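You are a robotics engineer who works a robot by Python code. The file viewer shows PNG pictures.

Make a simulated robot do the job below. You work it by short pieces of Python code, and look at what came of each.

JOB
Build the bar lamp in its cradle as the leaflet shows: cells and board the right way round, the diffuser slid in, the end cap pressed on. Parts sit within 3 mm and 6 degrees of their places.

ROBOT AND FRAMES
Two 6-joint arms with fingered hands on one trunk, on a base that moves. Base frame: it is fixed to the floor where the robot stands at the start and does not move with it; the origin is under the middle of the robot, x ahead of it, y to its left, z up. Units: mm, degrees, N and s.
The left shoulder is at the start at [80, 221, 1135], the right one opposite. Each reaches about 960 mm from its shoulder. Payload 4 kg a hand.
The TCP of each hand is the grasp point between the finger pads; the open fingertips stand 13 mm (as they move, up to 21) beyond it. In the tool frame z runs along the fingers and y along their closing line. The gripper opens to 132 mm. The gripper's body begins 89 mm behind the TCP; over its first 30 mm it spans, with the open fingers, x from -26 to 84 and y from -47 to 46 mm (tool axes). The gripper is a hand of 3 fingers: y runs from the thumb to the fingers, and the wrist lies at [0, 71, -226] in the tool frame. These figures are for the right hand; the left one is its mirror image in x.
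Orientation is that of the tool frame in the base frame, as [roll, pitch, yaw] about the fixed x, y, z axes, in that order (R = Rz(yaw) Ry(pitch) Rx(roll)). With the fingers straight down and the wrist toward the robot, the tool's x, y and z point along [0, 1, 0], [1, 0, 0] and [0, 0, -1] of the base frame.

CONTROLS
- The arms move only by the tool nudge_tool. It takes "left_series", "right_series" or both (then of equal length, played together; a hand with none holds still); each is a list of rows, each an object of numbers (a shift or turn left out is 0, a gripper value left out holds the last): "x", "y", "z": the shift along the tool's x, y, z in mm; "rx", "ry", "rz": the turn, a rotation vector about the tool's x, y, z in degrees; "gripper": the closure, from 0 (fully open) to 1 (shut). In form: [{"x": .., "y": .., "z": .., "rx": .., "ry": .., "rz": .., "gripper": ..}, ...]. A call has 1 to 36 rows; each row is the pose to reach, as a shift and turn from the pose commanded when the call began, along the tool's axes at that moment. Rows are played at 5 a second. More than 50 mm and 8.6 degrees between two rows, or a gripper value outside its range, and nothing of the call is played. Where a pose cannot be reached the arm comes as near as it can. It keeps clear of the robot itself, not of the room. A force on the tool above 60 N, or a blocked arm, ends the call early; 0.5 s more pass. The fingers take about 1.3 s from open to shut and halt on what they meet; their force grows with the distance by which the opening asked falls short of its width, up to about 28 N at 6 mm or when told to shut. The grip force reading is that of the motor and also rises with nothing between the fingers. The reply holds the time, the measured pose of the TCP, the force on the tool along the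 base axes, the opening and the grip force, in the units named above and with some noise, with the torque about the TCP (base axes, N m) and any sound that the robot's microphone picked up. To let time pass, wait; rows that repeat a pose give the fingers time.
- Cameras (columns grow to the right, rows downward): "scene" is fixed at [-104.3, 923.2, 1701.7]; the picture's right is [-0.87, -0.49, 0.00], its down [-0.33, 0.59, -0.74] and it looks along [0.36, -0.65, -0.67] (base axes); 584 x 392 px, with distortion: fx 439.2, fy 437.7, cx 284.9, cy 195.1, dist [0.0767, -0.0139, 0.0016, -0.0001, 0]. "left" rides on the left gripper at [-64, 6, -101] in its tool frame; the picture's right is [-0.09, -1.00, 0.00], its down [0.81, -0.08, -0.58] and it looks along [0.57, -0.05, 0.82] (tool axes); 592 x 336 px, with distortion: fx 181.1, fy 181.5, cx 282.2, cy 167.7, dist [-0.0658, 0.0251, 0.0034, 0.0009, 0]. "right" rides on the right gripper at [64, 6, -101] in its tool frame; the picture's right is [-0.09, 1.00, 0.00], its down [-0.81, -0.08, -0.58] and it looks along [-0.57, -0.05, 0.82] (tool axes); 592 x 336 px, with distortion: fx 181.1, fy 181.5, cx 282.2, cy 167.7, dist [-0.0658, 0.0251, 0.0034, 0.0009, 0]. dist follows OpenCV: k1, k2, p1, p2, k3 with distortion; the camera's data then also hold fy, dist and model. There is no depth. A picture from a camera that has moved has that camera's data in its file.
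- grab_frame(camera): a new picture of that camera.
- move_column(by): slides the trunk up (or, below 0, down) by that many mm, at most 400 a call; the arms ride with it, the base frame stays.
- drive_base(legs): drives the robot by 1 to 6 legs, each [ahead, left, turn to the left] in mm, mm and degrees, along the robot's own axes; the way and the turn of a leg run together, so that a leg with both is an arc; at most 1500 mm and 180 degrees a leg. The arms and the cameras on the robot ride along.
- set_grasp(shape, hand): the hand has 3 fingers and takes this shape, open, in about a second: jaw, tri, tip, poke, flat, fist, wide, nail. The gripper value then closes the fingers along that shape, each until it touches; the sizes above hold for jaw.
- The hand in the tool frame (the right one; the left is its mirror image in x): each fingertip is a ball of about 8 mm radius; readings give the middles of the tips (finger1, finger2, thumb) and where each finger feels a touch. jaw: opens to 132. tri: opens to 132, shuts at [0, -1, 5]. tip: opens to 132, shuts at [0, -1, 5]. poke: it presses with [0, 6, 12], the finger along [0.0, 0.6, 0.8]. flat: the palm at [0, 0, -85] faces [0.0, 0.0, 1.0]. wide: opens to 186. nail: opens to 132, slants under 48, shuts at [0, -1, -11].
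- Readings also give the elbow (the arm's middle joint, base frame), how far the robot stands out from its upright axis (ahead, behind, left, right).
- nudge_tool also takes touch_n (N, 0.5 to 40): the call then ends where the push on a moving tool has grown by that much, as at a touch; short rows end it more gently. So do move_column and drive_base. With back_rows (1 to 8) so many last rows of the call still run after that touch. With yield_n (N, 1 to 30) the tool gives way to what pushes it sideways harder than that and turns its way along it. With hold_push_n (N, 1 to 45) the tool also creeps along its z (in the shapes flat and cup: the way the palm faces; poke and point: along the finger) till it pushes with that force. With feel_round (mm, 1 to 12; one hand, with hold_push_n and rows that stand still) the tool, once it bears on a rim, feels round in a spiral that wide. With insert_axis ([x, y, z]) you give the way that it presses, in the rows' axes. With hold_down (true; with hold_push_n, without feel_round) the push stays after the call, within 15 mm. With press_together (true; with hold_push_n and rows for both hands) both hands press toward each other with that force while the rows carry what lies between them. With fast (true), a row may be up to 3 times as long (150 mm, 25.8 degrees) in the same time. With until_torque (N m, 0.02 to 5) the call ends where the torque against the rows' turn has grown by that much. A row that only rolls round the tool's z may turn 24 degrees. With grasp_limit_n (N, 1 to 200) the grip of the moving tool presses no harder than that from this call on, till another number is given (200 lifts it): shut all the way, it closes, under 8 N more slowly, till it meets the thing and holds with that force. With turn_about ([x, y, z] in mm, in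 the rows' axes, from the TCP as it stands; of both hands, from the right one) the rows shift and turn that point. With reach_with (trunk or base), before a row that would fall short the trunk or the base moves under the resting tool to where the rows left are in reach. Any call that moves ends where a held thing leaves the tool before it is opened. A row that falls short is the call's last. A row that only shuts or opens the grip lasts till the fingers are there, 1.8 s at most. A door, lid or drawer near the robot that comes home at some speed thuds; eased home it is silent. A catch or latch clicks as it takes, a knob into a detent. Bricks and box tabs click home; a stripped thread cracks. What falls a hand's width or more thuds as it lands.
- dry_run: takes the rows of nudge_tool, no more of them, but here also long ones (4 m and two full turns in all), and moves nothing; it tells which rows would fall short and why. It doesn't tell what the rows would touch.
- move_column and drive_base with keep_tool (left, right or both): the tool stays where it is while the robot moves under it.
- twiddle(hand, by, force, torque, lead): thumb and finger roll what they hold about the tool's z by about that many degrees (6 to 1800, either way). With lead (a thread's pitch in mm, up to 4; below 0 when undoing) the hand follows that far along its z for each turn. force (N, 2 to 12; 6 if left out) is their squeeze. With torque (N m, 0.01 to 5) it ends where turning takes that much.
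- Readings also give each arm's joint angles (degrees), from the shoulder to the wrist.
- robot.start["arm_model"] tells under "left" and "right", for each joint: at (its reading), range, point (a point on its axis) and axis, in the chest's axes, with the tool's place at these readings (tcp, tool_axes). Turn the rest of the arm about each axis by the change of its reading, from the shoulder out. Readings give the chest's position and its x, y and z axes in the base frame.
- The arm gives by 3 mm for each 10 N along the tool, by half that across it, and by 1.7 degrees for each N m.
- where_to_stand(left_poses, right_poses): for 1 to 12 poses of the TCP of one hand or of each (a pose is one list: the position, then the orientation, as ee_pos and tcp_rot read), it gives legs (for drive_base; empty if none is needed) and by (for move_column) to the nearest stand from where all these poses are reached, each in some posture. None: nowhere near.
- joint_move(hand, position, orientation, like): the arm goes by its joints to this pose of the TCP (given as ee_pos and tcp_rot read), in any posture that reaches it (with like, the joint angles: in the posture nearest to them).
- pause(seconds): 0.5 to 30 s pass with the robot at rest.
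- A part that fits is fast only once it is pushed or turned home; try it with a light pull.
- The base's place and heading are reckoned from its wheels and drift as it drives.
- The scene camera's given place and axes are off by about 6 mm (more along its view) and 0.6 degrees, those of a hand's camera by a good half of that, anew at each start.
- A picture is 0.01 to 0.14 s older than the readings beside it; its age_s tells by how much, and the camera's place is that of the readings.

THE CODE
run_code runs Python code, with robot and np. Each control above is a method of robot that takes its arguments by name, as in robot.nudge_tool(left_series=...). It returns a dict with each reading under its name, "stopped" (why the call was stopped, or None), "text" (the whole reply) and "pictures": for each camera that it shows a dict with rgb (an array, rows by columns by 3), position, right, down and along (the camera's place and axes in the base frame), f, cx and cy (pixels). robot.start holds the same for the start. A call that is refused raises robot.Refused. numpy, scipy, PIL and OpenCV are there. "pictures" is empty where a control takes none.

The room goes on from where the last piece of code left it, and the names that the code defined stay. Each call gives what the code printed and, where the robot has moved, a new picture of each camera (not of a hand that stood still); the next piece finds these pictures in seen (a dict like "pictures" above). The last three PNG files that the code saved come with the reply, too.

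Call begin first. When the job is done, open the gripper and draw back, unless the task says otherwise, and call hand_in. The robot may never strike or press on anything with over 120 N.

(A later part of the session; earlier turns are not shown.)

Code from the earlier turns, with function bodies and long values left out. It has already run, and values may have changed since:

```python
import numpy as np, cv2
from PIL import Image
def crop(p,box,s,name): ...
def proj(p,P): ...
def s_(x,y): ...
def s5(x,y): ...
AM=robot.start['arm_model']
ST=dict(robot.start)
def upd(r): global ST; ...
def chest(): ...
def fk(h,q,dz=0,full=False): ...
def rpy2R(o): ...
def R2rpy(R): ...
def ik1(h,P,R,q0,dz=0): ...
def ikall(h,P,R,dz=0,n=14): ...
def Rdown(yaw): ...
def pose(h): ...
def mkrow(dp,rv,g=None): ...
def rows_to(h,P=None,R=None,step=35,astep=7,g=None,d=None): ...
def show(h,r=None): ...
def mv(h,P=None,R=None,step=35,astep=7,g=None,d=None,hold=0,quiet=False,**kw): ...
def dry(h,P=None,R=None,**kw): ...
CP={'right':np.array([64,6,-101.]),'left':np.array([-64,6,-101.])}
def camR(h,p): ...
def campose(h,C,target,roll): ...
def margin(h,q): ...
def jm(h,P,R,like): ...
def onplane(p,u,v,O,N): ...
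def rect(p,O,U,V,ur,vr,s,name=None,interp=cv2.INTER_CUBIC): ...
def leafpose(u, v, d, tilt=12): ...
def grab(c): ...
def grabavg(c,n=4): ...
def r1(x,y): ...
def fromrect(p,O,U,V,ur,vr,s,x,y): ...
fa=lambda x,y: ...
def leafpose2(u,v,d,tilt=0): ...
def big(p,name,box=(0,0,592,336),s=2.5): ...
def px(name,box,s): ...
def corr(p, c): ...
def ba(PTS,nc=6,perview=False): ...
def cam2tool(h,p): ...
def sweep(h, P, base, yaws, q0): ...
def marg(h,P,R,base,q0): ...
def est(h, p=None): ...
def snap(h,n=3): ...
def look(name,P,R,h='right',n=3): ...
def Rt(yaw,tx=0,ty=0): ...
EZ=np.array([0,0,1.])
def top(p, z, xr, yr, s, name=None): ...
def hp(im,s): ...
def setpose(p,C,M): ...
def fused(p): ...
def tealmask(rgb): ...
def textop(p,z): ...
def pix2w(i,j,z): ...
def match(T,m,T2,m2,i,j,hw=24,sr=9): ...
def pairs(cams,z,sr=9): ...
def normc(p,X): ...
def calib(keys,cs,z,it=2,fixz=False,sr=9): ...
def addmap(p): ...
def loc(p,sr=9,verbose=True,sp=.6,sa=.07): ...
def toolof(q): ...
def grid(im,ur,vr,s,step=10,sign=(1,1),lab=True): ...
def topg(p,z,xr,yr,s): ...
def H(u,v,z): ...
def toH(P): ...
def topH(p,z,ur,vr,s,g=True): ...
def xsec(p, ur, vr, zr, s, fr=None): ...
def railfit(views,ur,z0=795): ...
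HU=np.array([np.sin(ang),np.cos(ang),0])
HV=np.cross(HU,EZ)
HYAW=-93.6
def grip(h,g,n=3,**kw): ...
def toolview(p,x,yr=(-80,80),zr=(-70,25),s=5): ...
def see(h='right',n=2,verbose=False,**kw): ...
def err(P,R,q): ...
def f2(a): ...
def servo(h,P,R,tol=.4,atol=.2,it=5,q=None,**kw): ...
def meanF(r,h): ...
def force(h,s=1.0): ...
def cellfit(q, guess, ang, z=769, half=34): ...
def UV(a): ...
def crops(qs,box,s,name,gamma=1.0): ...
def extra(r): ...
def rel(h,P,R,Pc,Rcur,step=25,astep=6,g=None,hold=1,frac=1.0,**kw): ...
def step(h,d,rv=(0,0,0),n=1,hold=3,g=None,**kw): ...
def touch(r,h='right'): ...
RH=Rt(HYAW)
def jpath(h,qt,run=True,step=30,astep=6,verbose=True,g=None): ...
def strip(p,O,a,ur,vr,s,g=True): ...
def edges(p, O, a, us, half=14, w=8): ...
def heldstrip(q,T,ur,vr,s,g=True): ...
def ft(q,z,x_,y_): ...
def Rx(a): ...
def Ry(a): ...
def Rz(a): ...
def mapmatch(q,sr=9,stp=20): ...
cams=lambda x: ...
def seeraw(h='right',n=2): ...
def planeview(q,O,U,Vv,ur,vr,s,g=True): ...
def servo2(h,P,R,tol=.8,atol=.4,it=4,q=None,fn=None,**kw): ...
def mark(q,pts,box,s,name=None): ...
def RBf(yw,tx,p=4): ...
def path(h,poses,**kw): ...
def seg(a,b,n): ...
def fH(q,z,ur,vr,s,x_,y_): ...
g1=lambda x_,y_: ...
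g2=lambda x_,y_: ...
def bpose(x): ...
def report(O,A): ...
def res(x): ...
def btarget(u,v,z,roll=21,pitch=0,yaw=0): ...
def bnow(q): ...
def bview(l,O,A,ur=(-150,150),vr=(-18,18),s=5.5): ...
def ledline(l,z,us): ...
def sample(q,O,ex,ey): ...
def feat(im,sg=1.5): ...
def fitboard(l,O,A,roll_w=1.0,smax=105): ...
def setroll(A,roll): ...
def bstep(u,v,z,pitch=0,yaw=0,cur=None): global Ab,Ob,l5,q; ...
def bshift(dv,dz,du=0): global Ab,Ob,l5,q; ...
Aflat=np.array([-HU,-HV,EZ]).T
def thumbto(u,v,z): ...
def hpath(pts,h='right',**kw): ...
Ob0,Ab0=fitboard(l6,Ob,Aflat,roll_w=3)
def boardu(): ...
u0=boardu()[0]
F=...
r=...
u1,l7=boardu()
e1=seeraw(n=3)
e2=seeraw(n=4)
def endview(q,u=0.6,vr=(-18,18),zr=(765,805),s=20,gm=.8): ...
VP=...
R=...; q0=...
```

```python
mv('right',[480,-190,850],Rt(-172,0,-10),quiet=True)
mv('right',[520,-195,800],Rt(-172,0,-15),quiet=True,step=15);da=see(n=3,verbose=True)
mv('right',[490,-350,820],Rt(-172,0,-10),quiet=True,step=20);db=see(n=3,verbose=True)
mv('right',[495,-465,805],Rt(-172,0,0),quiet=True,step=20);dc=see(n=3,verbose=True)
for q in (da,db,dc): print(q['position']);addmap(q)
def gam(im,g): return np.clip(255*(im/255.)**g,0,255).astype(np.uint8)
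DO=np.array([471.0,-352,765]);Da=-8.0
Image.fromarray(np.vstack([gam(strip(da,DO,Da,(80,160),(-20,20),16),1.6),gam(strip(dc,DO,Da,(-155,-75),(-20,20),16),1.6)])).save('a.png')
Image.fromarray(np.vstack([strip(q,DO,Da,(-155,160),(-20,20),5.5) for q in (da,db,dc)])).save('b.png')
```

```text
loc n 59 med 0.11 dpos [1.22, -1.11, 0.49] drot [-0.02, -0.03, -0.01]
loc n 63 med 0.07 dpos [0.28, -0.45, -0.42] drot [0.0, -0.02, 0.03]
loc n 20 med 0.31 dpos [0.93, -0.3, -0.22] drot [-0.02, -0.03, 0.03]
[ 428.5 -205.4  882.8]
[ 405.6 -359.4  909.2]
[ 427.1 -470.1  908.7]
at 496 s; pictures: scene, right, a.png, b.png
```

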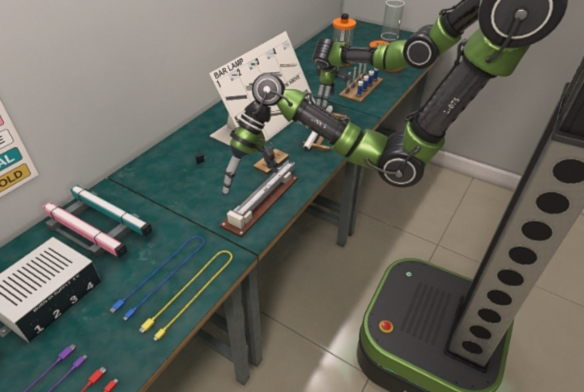

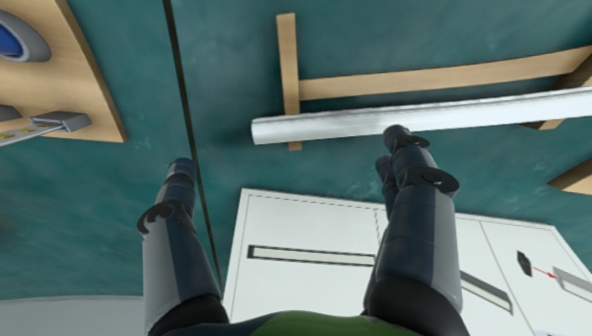

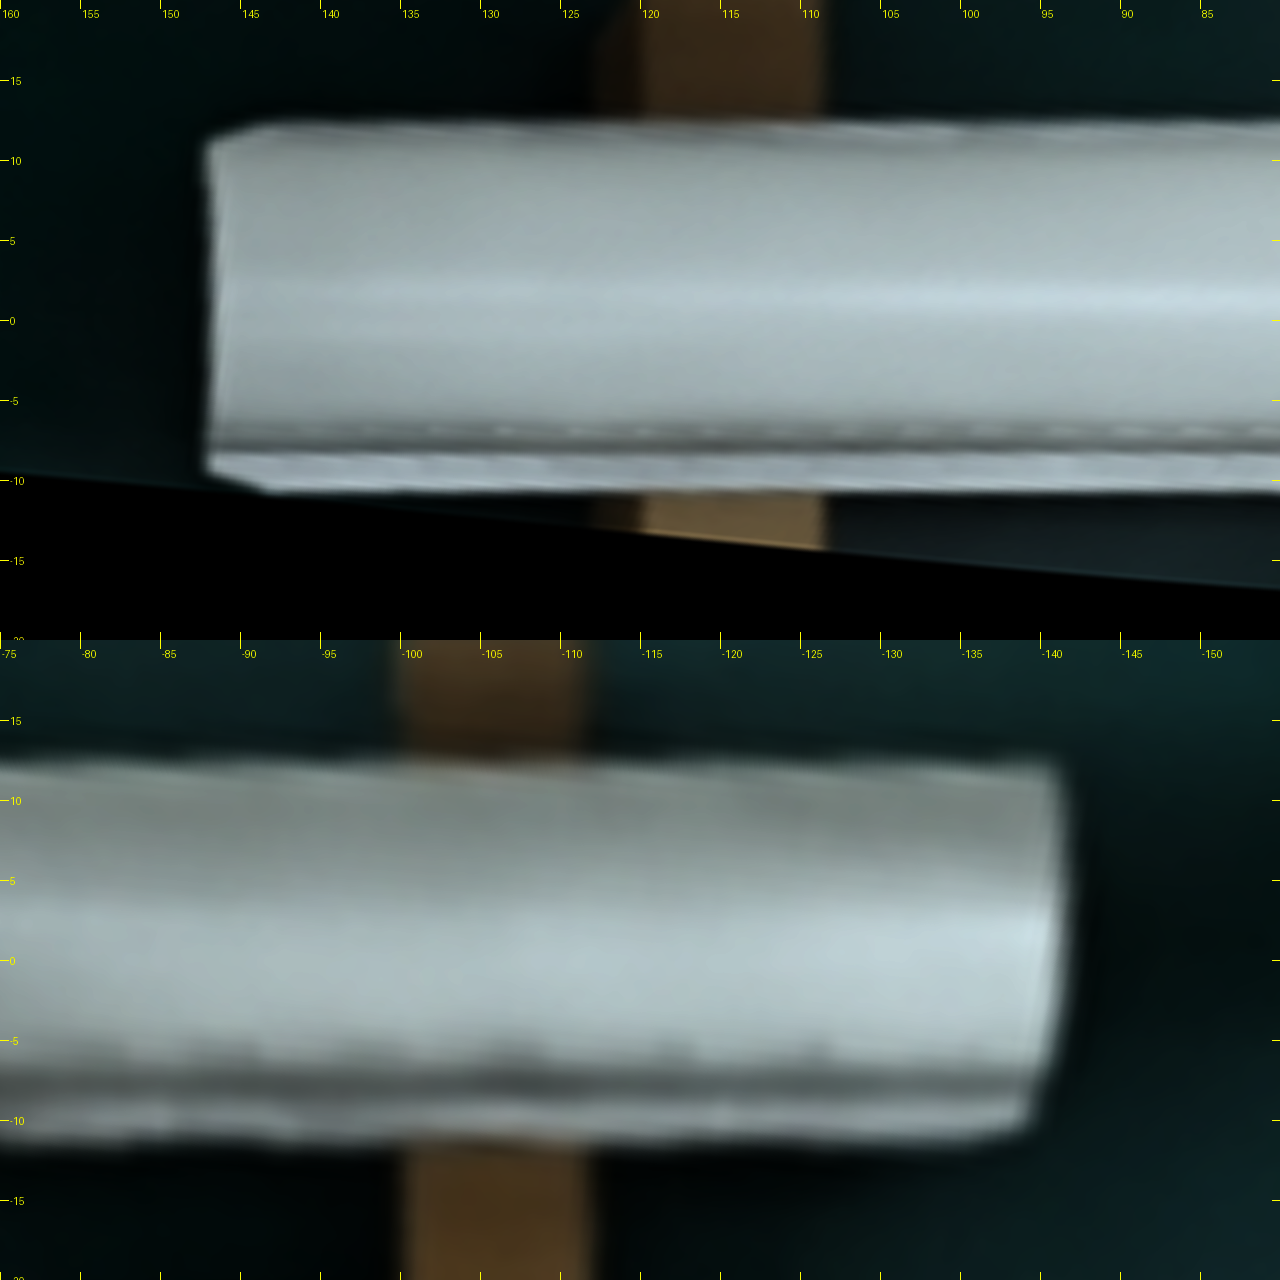

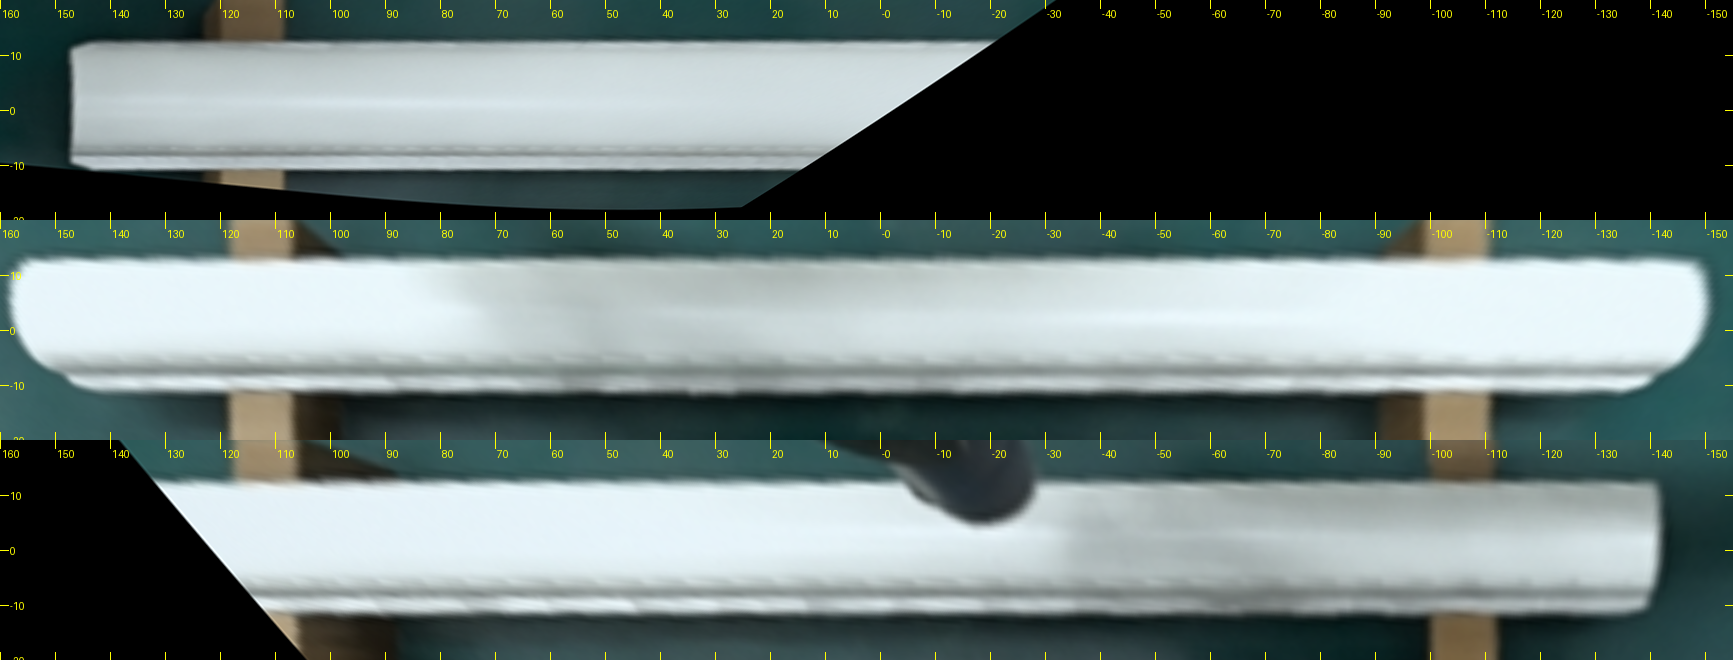

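```python
show() if False else None
print(ST.keys())
```

```text
dict_keys(['stopped', 'text', 'time_s', 'left_ee_pos', 'left_tcp_rot', 'left_ft_force', 'left_ft_torque', 'left_opening', 'left_grip_force', 'left_shape', 'left_fingertips', 'left_joint angles', 'left_elbow', 'right_ee_pos', 'right_tcp_rot', 'right_ft_force', 'right_ft_torque', 'right_opening', 'right_grip_force', 'right_shape', 'right_fingertips', 'right_joint angles', 'right_elbow', 'trunk travel left (down, up)', 'robot x, y, heading', 'stands out', 'chest position', 'chest axes', 'pictures', 'arm_model', 'left hand out of reach, approached as far as the arm can', "left joints allow a turn about the tool's z of", "right joints allow a turn about the tool's z of", 'taken', 'left_mean force', 'right_mean force', 'stopped in row 10 (right hand)', 'right_touch', 'stopped in row 6 (right hand)', 'stopped in row 11 (right hand)', 'stopped in row 26 (right hand)', 'stopped in row 14 (right hand)', 'right hand out of reach, approached as far as the arm can'])
at 496 s; pictures: none, as the robot has not moved
```

```python
for c in ['scene','left','right']:
    p=robot.grab_frame(camera=c)['pictures'][c]
    Image.fromarray(p['rgb']).resize((p['rgb'].shape[1]*2,p['rgb'].shape[0]*2),Image.BICUBIC).save(f'/tmp/{c}.png')
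print(ST['right_ee_pos'],ST['right_tcp_rot'],ST['right_joint angles'],ST['chest position'],ST['robot x, y, heading'])
```

```text
[494.9, -464.0, 805.5] [179.7, 0.0, -172.0] [3.9, 30.8, 0.0, 48.9, -40.5, -74.3, -92.4] [-146.9, -134.4, 1434.6] [-145.3, -133.5, 0.0]
at 496 s; pictures: scene.png, left.png, right.png
```

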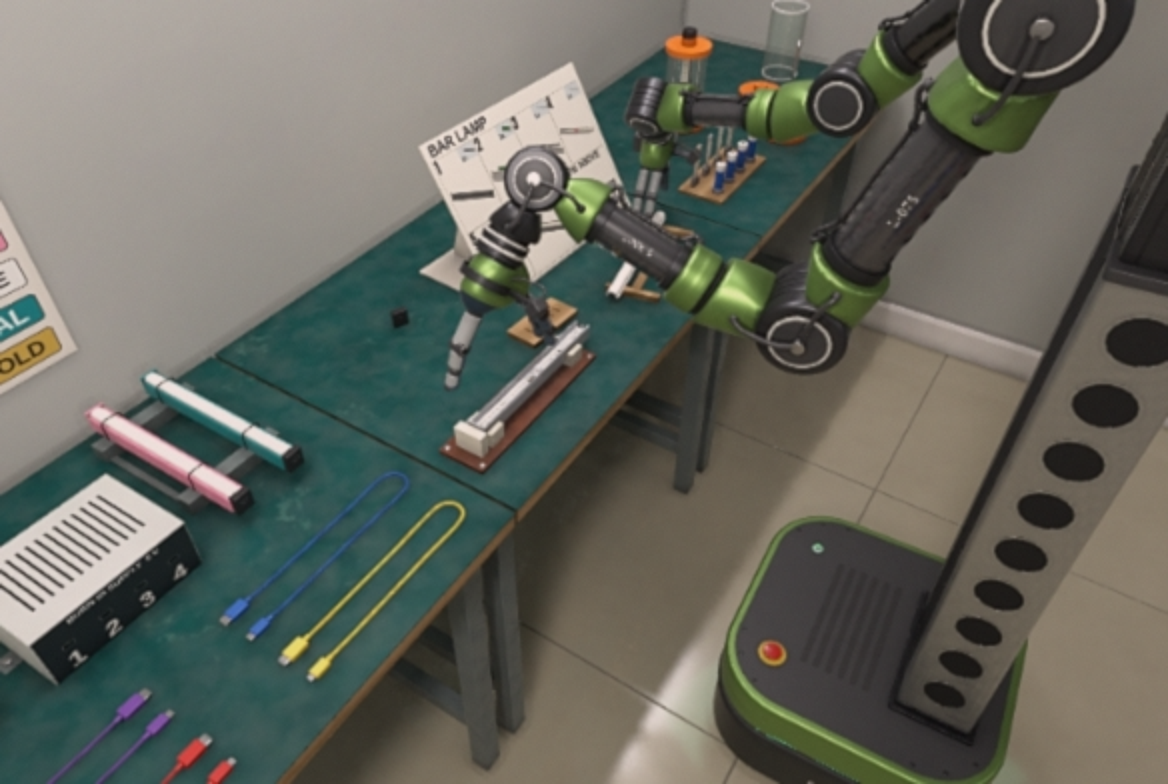

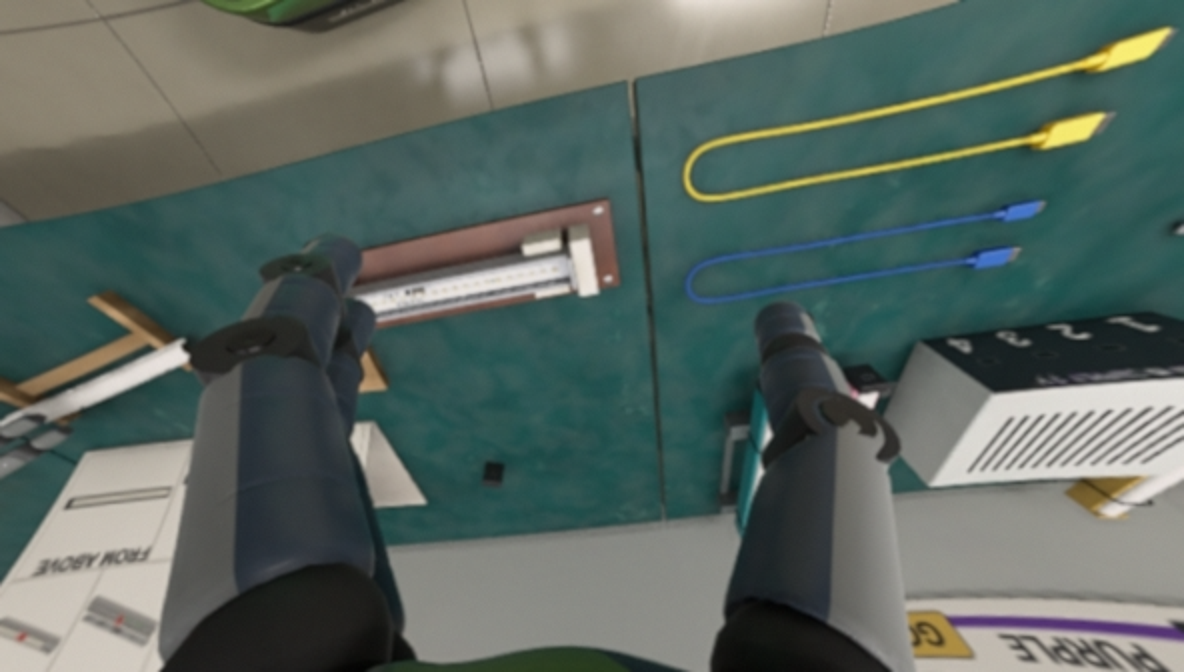

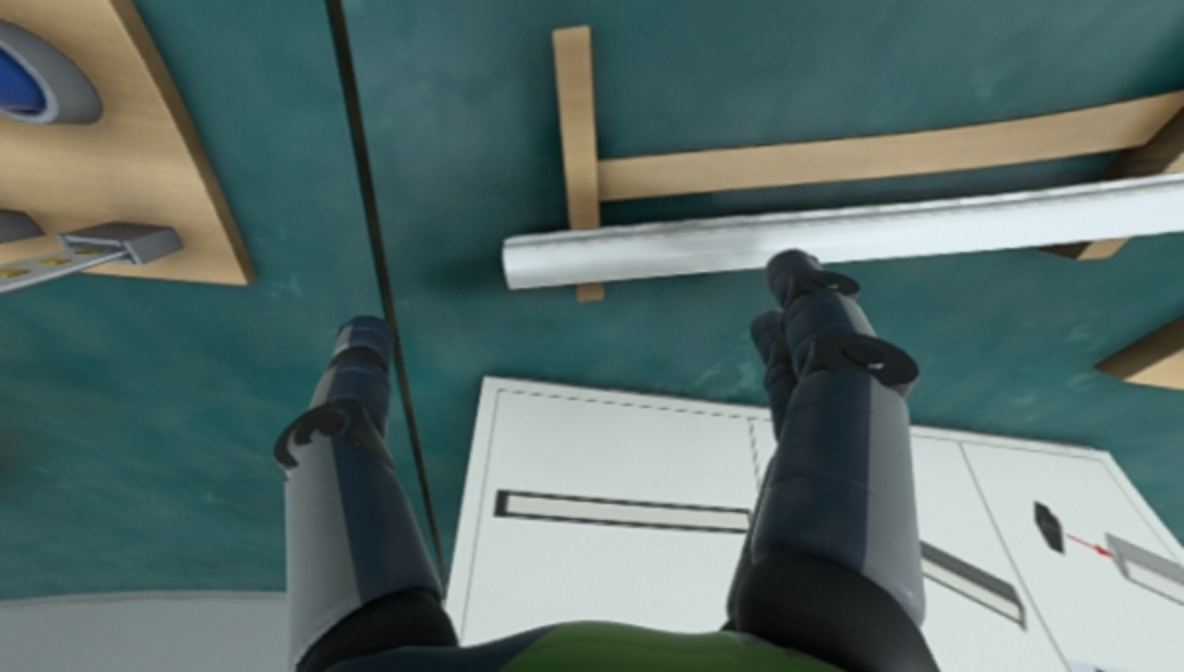

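```python
U,Vv=UV(Da);print(U,Vv,ST['stands out'],ST['left_joint angles'])
q0=np.array(ST['right_joint angles'])
poses={'pick':(np.array(DO)+30*U+[0,0,12],Rt(-82)),'pickup':(np.array(DO)+30*U+[0,0,80],Rt(-82)),'pre':(H(-140,0,803),RH),'in':(H(-25,0,803),RH),'tail':(H(-200,0,803),RH)}
for by in (-136,-230,-280,-320,-360):
  for bx in (-149,-100):
    for bz in (1434,1380):
        out=[]
        for k,(P,R) in poses.items():
            best=(-1,None)
            for qi in ([20,30,0,50,-40,-75,-150],[30,30,0,50,-20,-75,-120]):
                m,q=marg('right',P,R,(bx,by,bz),qi)
                if m>best[0]: best=(m,q)
            out.append((k,best[0],None if best[1] is None else int(best[1][6])))
        print(bx,by,bz,out)
print(AM['right']['range'])
```

```text
[-0.1  1.   0. ] [ 1.   0.1 -0. ] [685.0, 290.0, 440.0, 415.0] [8.6, 13.0, 0.0, 102.2, -34.6, -92.7, -127.3]
-149 -136 1434 [('pick', -1, None), ('pickup', -1, None), ('pre', 19, -152), ('in', 35, -136), ('tail', 10, -161)]
-149 -136 1380 [('pick', -1, None), ('pickup', -1, None), ('pre', 16, -155), ('in', 30, -141), ('tail', 8, -163)]
-100 -136 1434 [('pick', -1, None), ('pickup', -1, None), ('pre', 21, -150), ('in', 37, -134), ('tail', 11, -160)]
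-100 -136 1380 [('pick', -1, None), ('pickup', -1, None), ('pre', 18, -153), ('in', 32, -139), ('tail', 9, -162)]
-149 -230 1434 [('pick', 1, -170), ('pickup', 0, -171), ('pre', 33, -138), ('in', 42, -122), ('tail', 24, -147)]
-149 -230 1380 [('pick', 0, -171), ('pickup', -1, None), ('pre', 28, -143), ('in', 42, -129), ('tail', 21, -150)]
-100 -230 1434 [('pick', 2, -169), ('pickup', 1, -170), ('pre', 34, -137), ('in', 49, -122), ('tail', 26, -145)]
-100 -230 1380 [('pick', 1, -170), ('pickup', 0, -171), ('pre', 30, -141), ('in', 43, -128), ('tail', 23, -148)]
-149 -280 1434 [('pick', 9, -162), ('pickup', 6, -165), ('pre', 39, -132), ('in', 17, -109), ('tail', 31, -140)]
-149 -280 1380 [('pick', 7, -164), ('pickup', 5, -166), ('pre', 34, -137), ('in', 43, -122), ('tail', 27, -144)]
-100 -280 1434 [('pick', 11, -160), ('pickup', 8, -163), ('pre', 41, -130), ('in', 43, -115), ('tail', 33, -138)]
-100 -280 1380 [('pick', 9, -162), ('pickup', 6, -165), ('pre', 36, -135), ('in', 48, -123), ('tail', 29, -142)]
-149 -320 1434 [('pick', 16, -155), ('pickup', 12, -159), ('pre', 45, -126), ('in', -1, None), ('tail', 37, -134)]
-149 -320 1380 [('pick', 12, -159), ('pickup', 9, -162), ('pre', 39, -132), ('in', 25, -114), ('tail', 32, -139)]
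-100 -320 1434 [('pick', 18, -153), ('pickup', 14, -157), ('pre', 46, -125), ('in', 25, -106), ('tail', 38, -133)]
-100 -320 1380 [('pick', 14, -157), ('pickup', 11, -160), ('pre', 40, -131), ('in', 46, -117), ('tail', 34, -137)]
-149 -360 1434 [('pick', 23, -148), ('pickup', 17, -154), ('pre', 40, -120), ('in', -1, None), ('tail', 42, -129)]
-149 -360 1380 [('pick', 18, -153), ('pickup', 14, -157), ('pre', 44, -127), ('in', -1, None), ('tail', 36, -135)]
-100 -360 1434 [('pick', 24, -147), ('pickup', 19, -152), ('pre', 51, -120), ('in', -1, None), ('tail', 43, -128)]
-100 -360 1380 [('pick', 20, -151), ('pickup', 16, -155), ('pre', 45, -126), ('in', 28, -109), ('tail', 38, -133)]
[[-107.0, 107.0], [-66.0, 124.0], [0.0, 0.0], [2.0, 147.0], [-164.0, 164.0], [-115.0, 115.0], [-172.0, 172.0]]
at 496 s; pictures: none, as the robot has not moved
```

```python
mv('right',[480,-440,900],Rt(-172))
mv('right',[420,-170,930],Rt(-120))
r=upd(robot.drive_base(legs=[[45,-166,0]]));print(extra(r),ST['chest position'],ST['robot x, y, heading'])
r=upd(robot.move_column(by=-34));print(extra(r),ST['chest position']);show('right');show('left')
```

```text
right pos [478.8, -437.1, 900.1] rot [-179.9, 0.0, -172.1] F [0.5, 0.4, 0.6] T [-0.03, 0.02, 0.01] open 131.2 grip 0.0 q [1.2, 25.1, 0.0, 74.0, -39.4, -91.0, -102.8] 
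   > right joints allow a turn about the tool's z of: [50.0, -60.0]
right pos [421.6, -173.6, 928.8] rot [179.9, -0.1, -120.0] F [-0.3, 0.6, 0.4] T [-0.01, 0.0, 0.0] open 131.2 grip 0.1 q [-26.9, 16.7, 0.0, 91.2, -32.7, -84.5, -126.8] 
   > right joints allow a turn about the tool's z of: [50.0, -40.0]
[] [-102.6, -300.9, 1434.6] [-105.5, -303.0, -0.1]
[] [-101.9, -301.6, 1401.4]
right pos [467.1, -340.3, 894.8] rot [-180.0, -0.1, -120.3] F [-0.2, -0.1, 0.4] T [0.0, 0.0, 0.02] open 131.2 grip 0.0 q [-27.0, 16.7, 0.0, 91.2, -32.9, -84.4, -126.6] 
left pos [443.6, 52.1, 929.5] rot [-179.9, 0.2, -20.0] F [-0.7, 0.0, 0.2] T [0.01, -0.03, 0.01] open 131.7 grip 0.1 q [8.6, 13.1, 0.0, 102.1, -34.6, -92.7, -127.3]
at 503 s; pictures: scene, right, left
```

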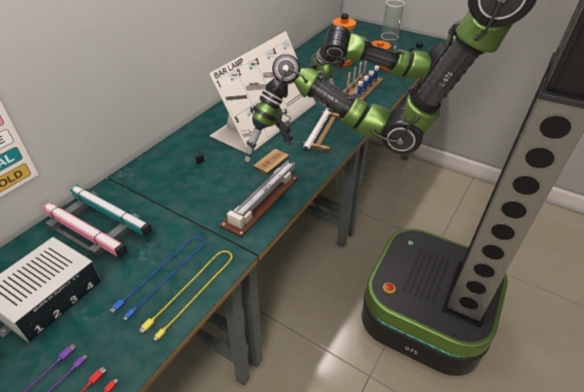

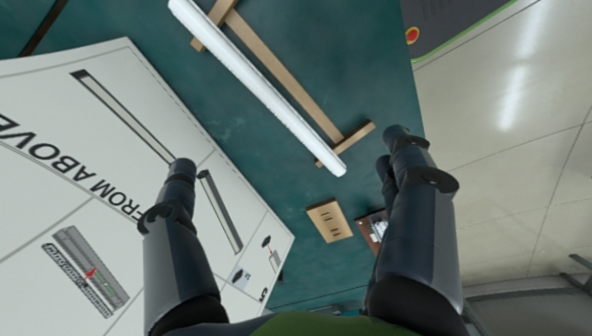

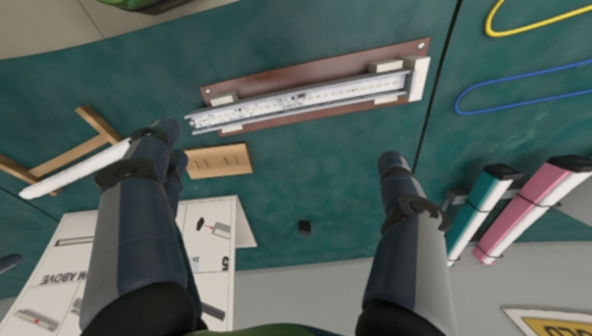

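```python
ql=np.array(ST['left_joint angles'])
E=np.array(DO)+147*U
for yaw in (-82,-60,-45,-30):
  for ty in (0,20,35):
    for P in (E+[0,20,50],):
        R=Rt(yaw,0,ty);q,e=ik1('left',P,R,ql);print(yaw,ty,P.round(),q.round(),round(e,1),round(margin('left',q)))
print(CP)
```

```text
-82 0 [ 451. -186.  815.] [ -16.    6.    0.   92.  -17.  -61. -153.] 0.0 19
-82 20 [ 451. -186.  815.] [  -6.    2.    0.   94.    7.  -53. -161.] 0.0 11
-82 35 [ 451. -186.  815.] [   2.    1.    0.   91.   30.  -48. -172.] 0.0 0
-60 0 [ 451. -186.  815.] [ -19.    8.    0.   89.  -31.  -71. -128.] 0.0 44
-60 20 [ 451. -186.  815.] [ -11.   -0.    0.   97.  -16.  -55. -127.] 0.0 45
-60 35 [ 451. -186.  815.] [  -5.   -5.    0.   97.   -0.  -41. -132.] 0.0 40
-45 0 [ 451. -186.  815.] [ -20.   11.    0.   86.  -36.  -79. -114.] 0.0 36
-45 20 [ 451. -186.  815.] [ -15.    0.    0.   96.  -29.  -62. -107.] 0.0 51
-45 35 [ 451. -186.  815.] [ -11.   -6.    0.   99.  -24.  -46. -102.] 0.0 48
-30 0 [ 451. -186.  815.] [ -21.   14.    0.   82.  -39.  -88. -101.] 0.0 27
-30 20 [ 451. -186.  815.] [-19.   2.   0.  94. -38. -73. -90.] 0.0 42
-30 35 [ 451. -186.  815.] [-17.  -6.   0.  98. -39. -57. -78.] 0.0 49
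{'right': array([  64.,    6., -101.]), 'left': array([ -64.,    6., -101.])}
at 503 s; pictures: none, as the robot has not moved
```

```python
mv('left',[465,-120,900],Rt(-70,0,15))
mv('left',[465,-196,815],Rt(-74,0,30))
l=see('left',3,True);print(l['tool'][0],l['position'])
px=proj(l,E+[0,0,5])[0];print(px)
crop(l,(int(px[0]-40),int(px[1]-35),int(px[0]+40),int(px[1]+25)),12,'/tmp/a.png')
im=planeview(l,E*[1,1,0],Vv,EZ,(-18,18),(755,785),24);Image.fromarray(im).save('/tmp/b.png')
```

```text
left pos [466.0, -118.8, 898.6] rot [-179.8, -15.0, -69.9] F [-0.1, -0.7, 0.6] T [-0.02, -0.01, 0.0] open 131.7 grip 0.0 q [-0.9, 4.8, 0.0, 106.3, -2.9, -68.6, -153.4] 
   > left joints allow a turn about the tool's z of: [10.0, -80.0]
left pos [465.7, -199.8, 815.8] rot [179.7, -29.7, -73.8] F [0.5, 0.0, -0.6] T [-0.03, -0.01, 0.0] open 131.7 grip 0.1 q [-4.2, 1.4, 0.0, 92.6, 10.6, -46.8, -152.4] 
   > left joints allow a turn about the tool's z of: [10.0, -120.0]
loc n 26 med 0.15 dpos [1.62, 0.92, -0.41] drot [-0.0, 0.04, -0.03]
[ 466.9 -198.1  815.4] [ 432.5 -102.4  871.2]
[263.1 104. ]
at 507 s; pictures: scene, left, a.png, b.png
```

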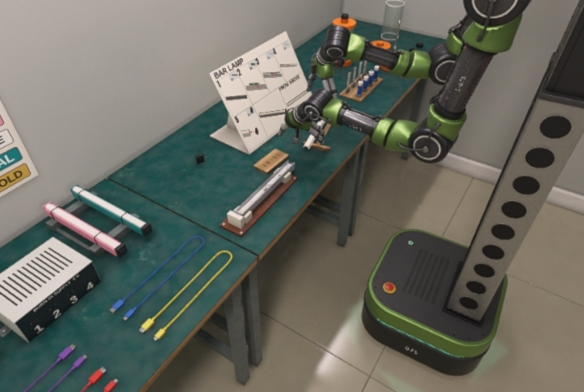

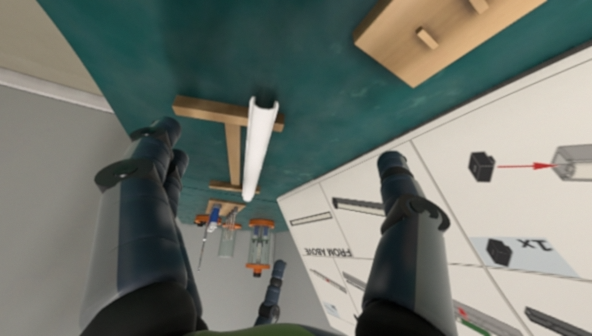

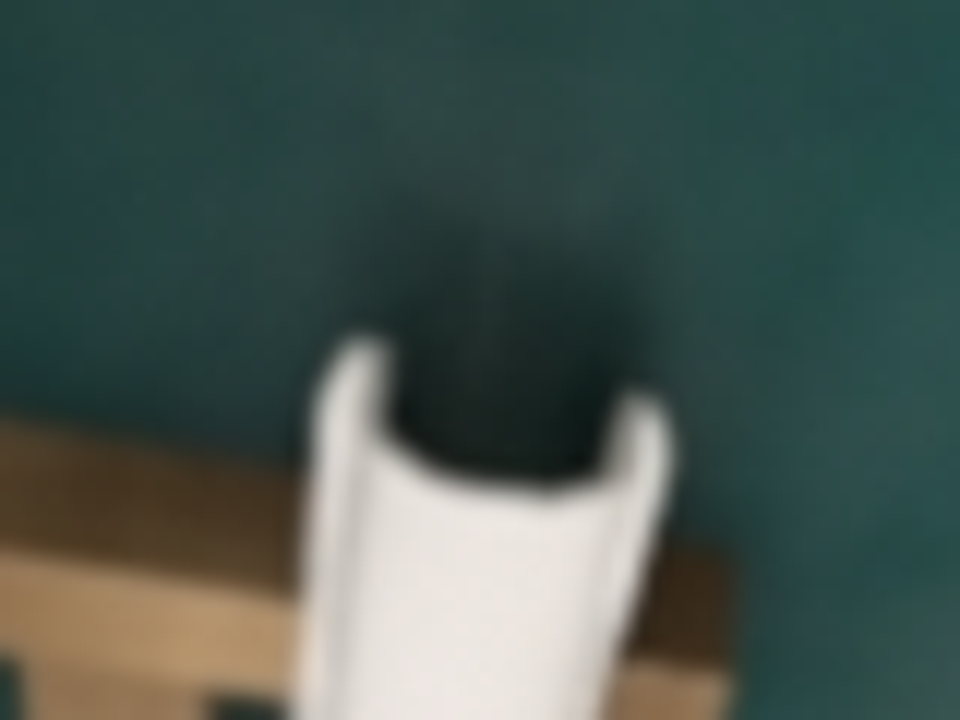

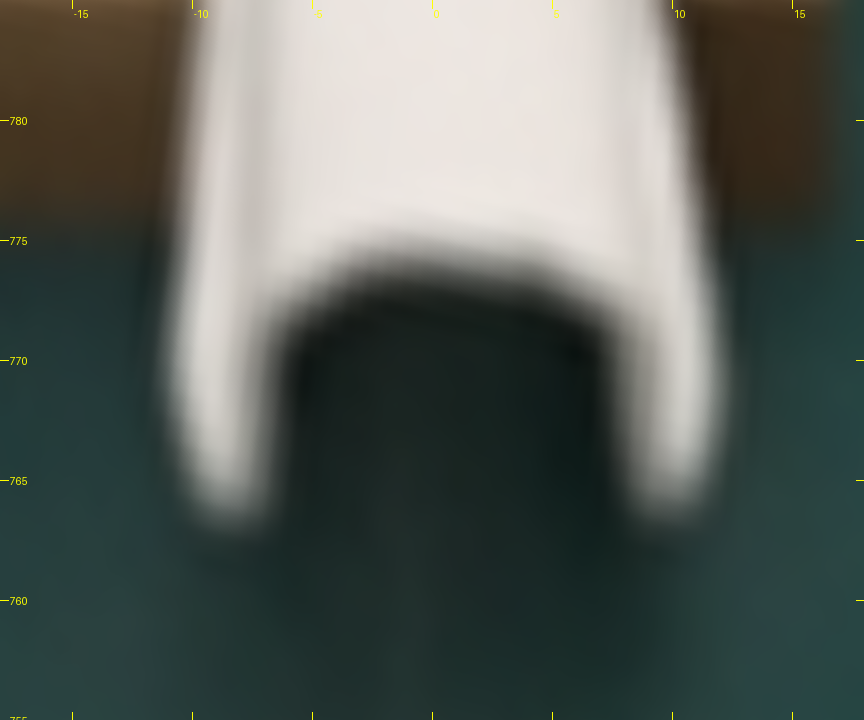

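```python
mv('left',[465,-110,850],Rt(-74,0,30))
G=np.array(DO)+4*U+0.55*Vv;G[2]=777
RD=Rt(-82)
mv('right',G+[0,0,70],RD,g=0.58)
q=see('right',2,True);print(q['tool'][0],err(G+[0,0,70],RD,q))
Image.fromarray(strip(q,np.array(DO),Da,(-150,160),(-25,25),4)).save('/tmp/a.png')
print(edges(q,np.array(DO),Da,[-80,-40,0,40,80,130]))
```

```text
left pos [463.1, -106.7, 849.2] rot [179.7, -30.5, -73.8] F [0.1, 0.4, 0.6] T [0.02, 0.01, 0.0] open 131.7 grip 0.0 q [9.5, 1.7, 0.0, 97.5, 22.2, -55.5, -167.4] 
   > left joints allow a turn about the tool's z of: [0.0, -110.0]
right pos [471.8, -348.7, 847.2] rot [-179.8, 0.2, -81.7] F [0.6, -0.7, 0.3] T [0.03, 0.0, 0.0] open 51.5 grip 0.0 q [-21.2, 11.5, 0.0, 90.1, -9.3, -62.3, -165.6] 
   > right joints allow a turn about the tool's z of: [110.0, 0.0]
loc n 58 med 0.24 dpos [1.27, 0.27, -1.03] drot [-0.04, -0.04, 0.06]
[ 472.7 -347.8  845.8] (array([-1.7, -0.1,  1.2]), array([-0.3,  0.2, -0.2]))
[(-80.0, 0.65, 23.1), (-40.0, 0.7, 23.4), (0.0, 0.65, 23.5), (40.0, 0.75, 23.7), (80.0, 0.8, 23.8), (130.0, 0.95, 23.9)]
at 509 s; pictures: scene, right, left, a.png
```

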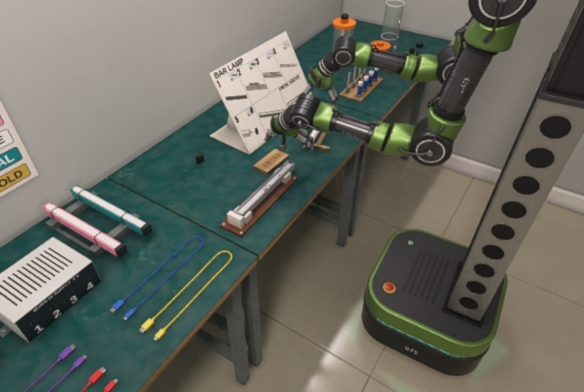

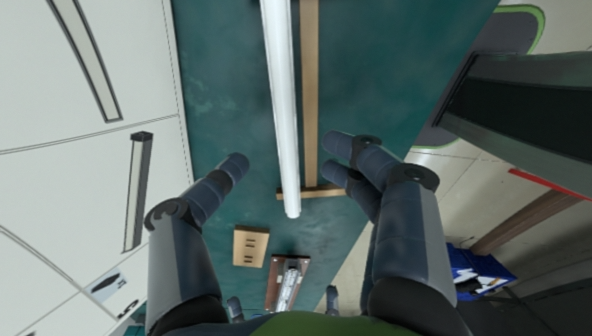

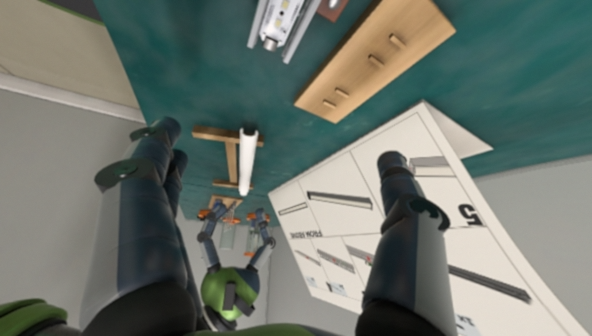

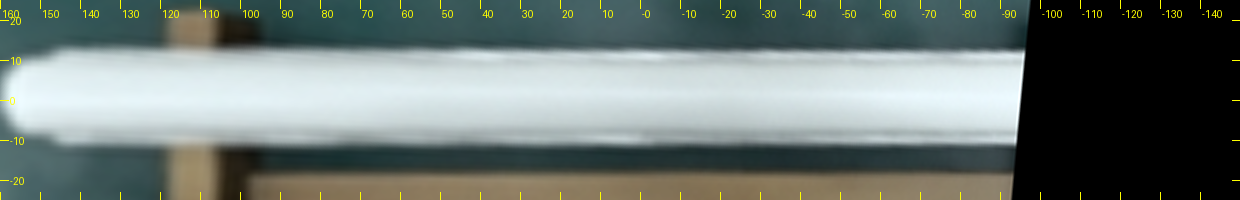

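```python
G=np.array(DO)+4*U+0.9*Vv;G[2]=777
q=servo('right',G+[0,0,15],RD,tol=.6,atol=.25,q=q)
q=servo('right',G,RD,tol=.4,atol=.2,q=q)
print(edges(q,np.array(DO),Da,[-80,-40,40,80,130]),ST['right_fingertips'])
qD0=q;lD0=see('left',3,True)
```

```text
err [-1.39, -0.07, -53.83] [-0.32, 0.22, -0.21] F [0.6, -0.7, 0.3]
  err [-0.22, 1.12, 0.38] [0.38, -0.02, -0.17] F [0.1, 0.2, -0.6]
  err [-0.77, -0.16, 0.08] [-0.28, 0.07, 0.27] F [-0.2, -0.6, -0.1]
  err [0.27, 0.58, -1.44] [-0.16, 0.09, 0.27] F [-0.5, 0.2, -0.7]
  err [1.06, -0.04, 0.7] [0.1, -0.47, -0.28] F [0.0, 0.2, 0.3]
  end [-0.04, -0.43, -0.73] [0.3, 0.19, -0.24] F [0.4, 0.5, -0.7]
  err [-0.04, -0.43, -15.73] [0.3, 0.19, -0.24] F [0.4, 0.5, -0.7]
  err [-1.29, 0.06, -0.51] [-0.11, -0.11, 0.19] F [0.1, 0.2, -1.2]
  err [1.1, -0.02, 0.54] [-0.11, -0.17, 0.25] F [0.8, -0.7, 1.2]
  err [0.45, -0.36, 0.24] [0.1, 0.47, -0.26] F [-0.3, -0.3, -0.6]
  err [-0.19, 0.55, -0.03] [-0.09, -0.1, -0.34] F [0.3, 0.5, 0.4]
  end [0.62, 0.02, -0.33] [-0.08, -0.17, 0.24] F [1.1, -0.3, 0.1]
[(-80.0, 0.35, 23.1), (-40.0, 0.4, 23.2), (40.0, 0.5, 23.4), (80.0, 0.6, 23.8), (130.0, 0.7, 23.8)] [[12.0, 36.3, 4.7], [-12.1, 36.1, 5.3], [-0.2, -36.8, 4.6]]
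loc n 50 med 0.21 dpos [1.21, 0.47, -0.67] drot [0.01, -0.0, 0.06]
at 516 s; pictures: scene, right
```

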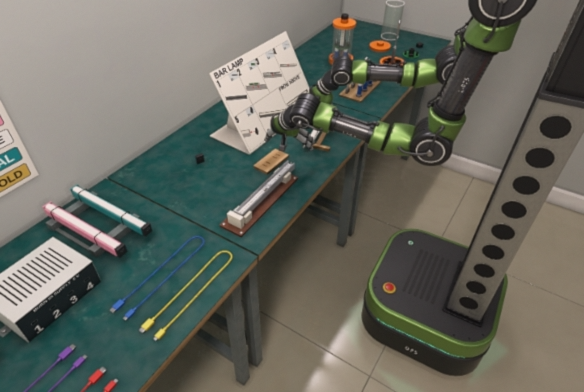

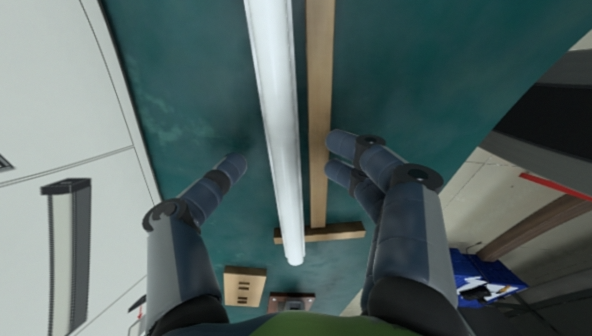

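```python
grip('right',1.0,n=8,grasp_limit_n=7.5)
print(ST.get('right_touch'))
q=see('right',3,True);print(q['tool'][0],err(G,RD,q))
print(edges(q,np.array(DO),Da,[-80,-40,40,80,130]),force('right'))
l=see('left',3,True)
crops([qD0,q],(220,0,380,300),3.5,'/tmp/a.png')
crops([lD0,l],(200,110,290,230),6,'/tmp/b.png')
```

```text
1.0 open 12.8 force 4.7 [[11.9, 17.1, 5.5], [-11.5, 17.4, 5.0], [-0.3, -11.9, 3.9]]  ['left_mean force: [-0.05, 0.12, -0.16]', 'right_mean force: [0.01, 0.04, 0.62]', 'right_touch: [[10.9, 10.9, 9.3], [-12.0, 10.9, 9.1], [-0.5, -6.2, 8.1]]', "right joints allow a turn about the tool's z of: [340.0, 0.0]"]
[[10.9, 10.9, 9.3], [-12.0, 10.9, 9.1], [-0.5, -6.2, 8.1]]
loc n 30 med 0.09 dpos [0.84, 0.17, -0.09] drot [-0.02, -0.05, 0.02]
[ 471.  -347.7  777.8] (array([ 0.3, -0.2, -0.8]), array([-0. , -0.3,  0.2]))
[(-80.0, -1.95, 22.9), (-40.0, -1.95, 22.9), (40.0, -1.9, 23.0), (80.0, -1.8, 23.2), (130.0, -1.8, 23.2)] [ 0.4 -0.   2. ]
loc n 48 med 0.19 dpos [1.32, 0.5, -0.64] drot [0.03, -0.01, 0.06]
at 520 s; pictures: scene, right, a.png, b.png
```

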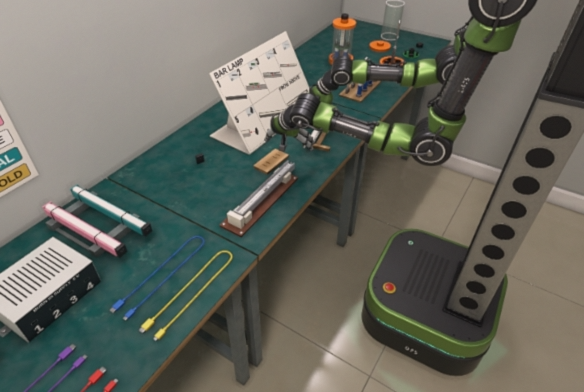

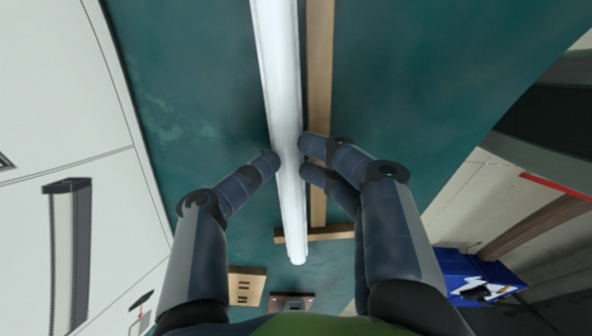

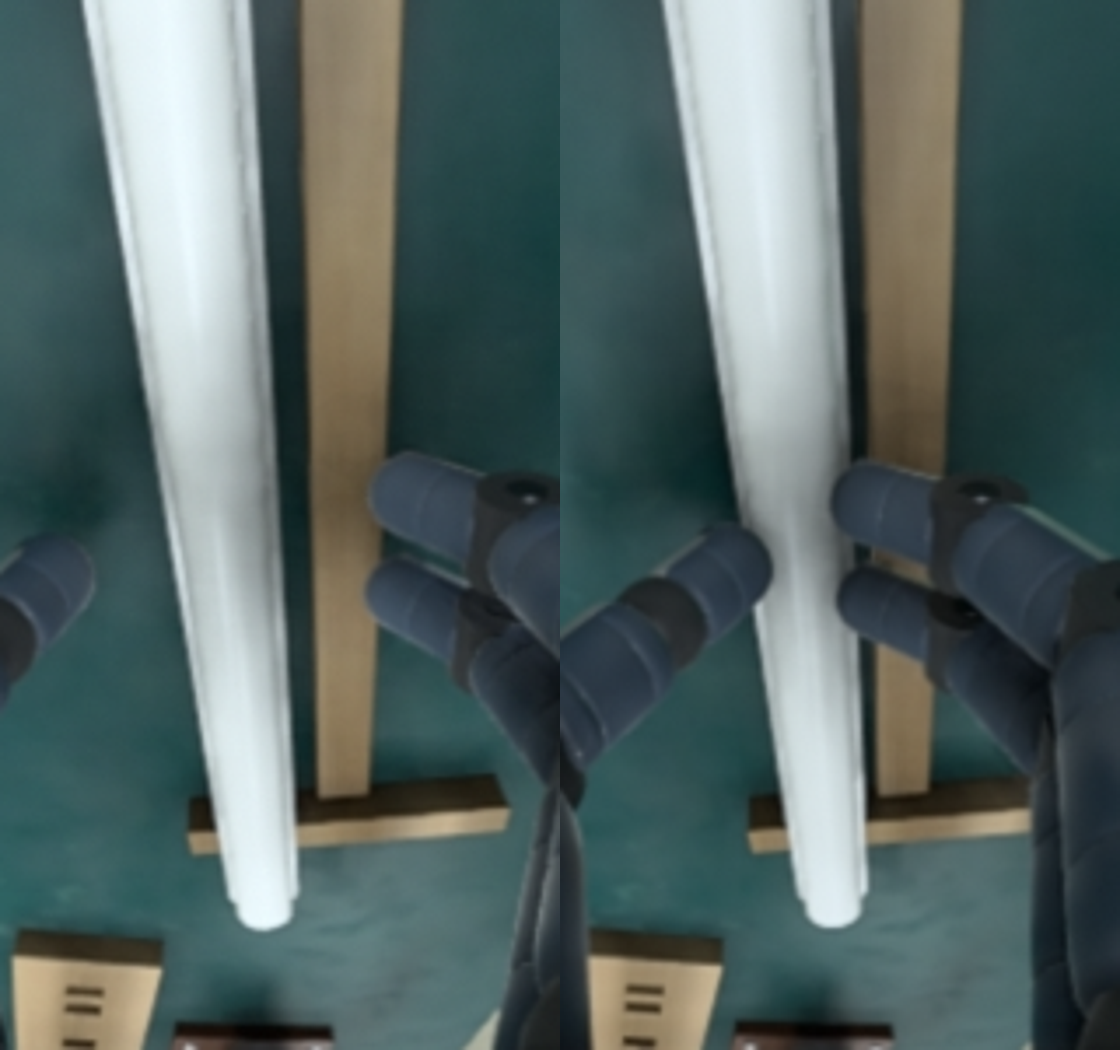

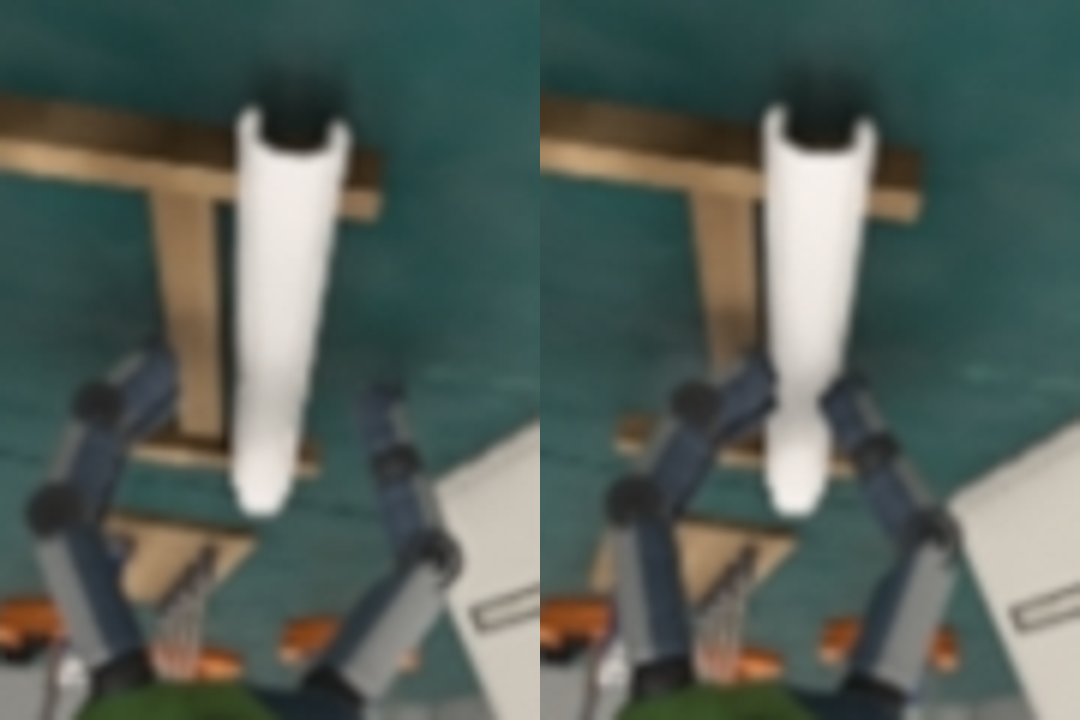

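```python
grip('right',0.75,n=3)
G2=np.array(DO)+4*U+0.3*Vv;G2[2]=775.3
q=servo('right',G2,RD,tol=.5,atol=.3,it=3)
print(edges(q,np.array(DO),Da,[-80,-40,40,80,130]),force('right'))
grip('right',1.0,n=8,grasp_limit_n=7.5)
q=see('right',3,True);print(q['tool'][0],err(G2,RD,q))
print(edges(q,np.array(DO),Da,[-80,-40,40,80,130]),force('right'),ST['right_fingertips'],ST['right_touch'])
l=see('left',3,True)
crops([qD0,q],(220,0,380,300),3.5,'/tmp/a.png')
crops([lD0,l],(200,110,290,230),6,'/tmp/b.png')
```

```text
0.75 open 33.9 force 0.1 [[12.2, 23.9, 4.6], [-12.9, 24.1, 4.7], [-0.1, -25.9, 4.3]]  ['left_mean force: [-0.07, 0.07, 0.07]', 'right_mean force: [0.08, -0.03, 0.64]', "right joints allow a turn about the tool's z of: [340.0, 0.0]"]
  err [-0.06, -0.3, -1.86] [-0.07, -0.28, 0.26] F [0.5, -0.5, -0.3]
  err [-0.03, -0.2, -0.43] [0.16, 0.37, 0.23] F [0.6, -0.9, -0.3]
  err [-0.3, 0.96, 0.71] [-0.14, 0.05, -0.2] F [-0.8, 0.6, 0.2]
  end [0.52, -0.59, 0.07] [-0.07, 0.09, -0.2] F [-0.1, -0.4, -0.4]
[(-80.0, -1.0, 20.0), (-40.0, -2.25, 22.5), (40.0, -2.2, 22.6), (80.0, -2.1, 22.8), (130.0, -2.05, 22.9)] [-0.1  0.1 -0. ]
1.0 open 15.1 force 5.3 [[11.9, 15.1, 5.4], [-12.0, 15.7, 4.7], [0.3, -15.7, 4.3]]  ['left_mean force: [-0.02, -0.11, -0.14]', 'right_mean force: [0.29, 0.0, 1.11]', 'right_touch: [[11.8, 10.6, 8.6], [-11.9, 9.8, 7.7], [-0.3, -9.9, 7.3]]', "right joints allow a turn about the tool's z of: [340.0, 0.0]"]
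loc n 28 med 0.11 dpos [1.36, 0.17, 0.04] drot [-0.01, -0.05, 0.04]
[ 470.3 -347.3  775.9] (array([ 0.5, -0.7, -0.6]), array([-0.1,  0.1, -0.2]))
[(-80.0, 0.25, 23.1), (-40.0, 0.1, 23.2), (40.0, -0.1, 23.4), (80.0, -0.1, 23.8), (130.0, -0.2, 23.8)] [-0.   0.1  2.3] [[11.9, 15.1, 5.4], [-12.0, 15.7, 4.7], [0.3, -15.7, 4.3]] [[11.6, 10.4, 9.1], [-11.5, 10.0, 7.8], [0.3, -10.3, 7.1]]
loc n 50 med 0.18 dpos [1.24, 0.47, -0.7] drot [0.02, 0.0, 0.07]
at 528 s; pictures: scene, a.png, b.png
```

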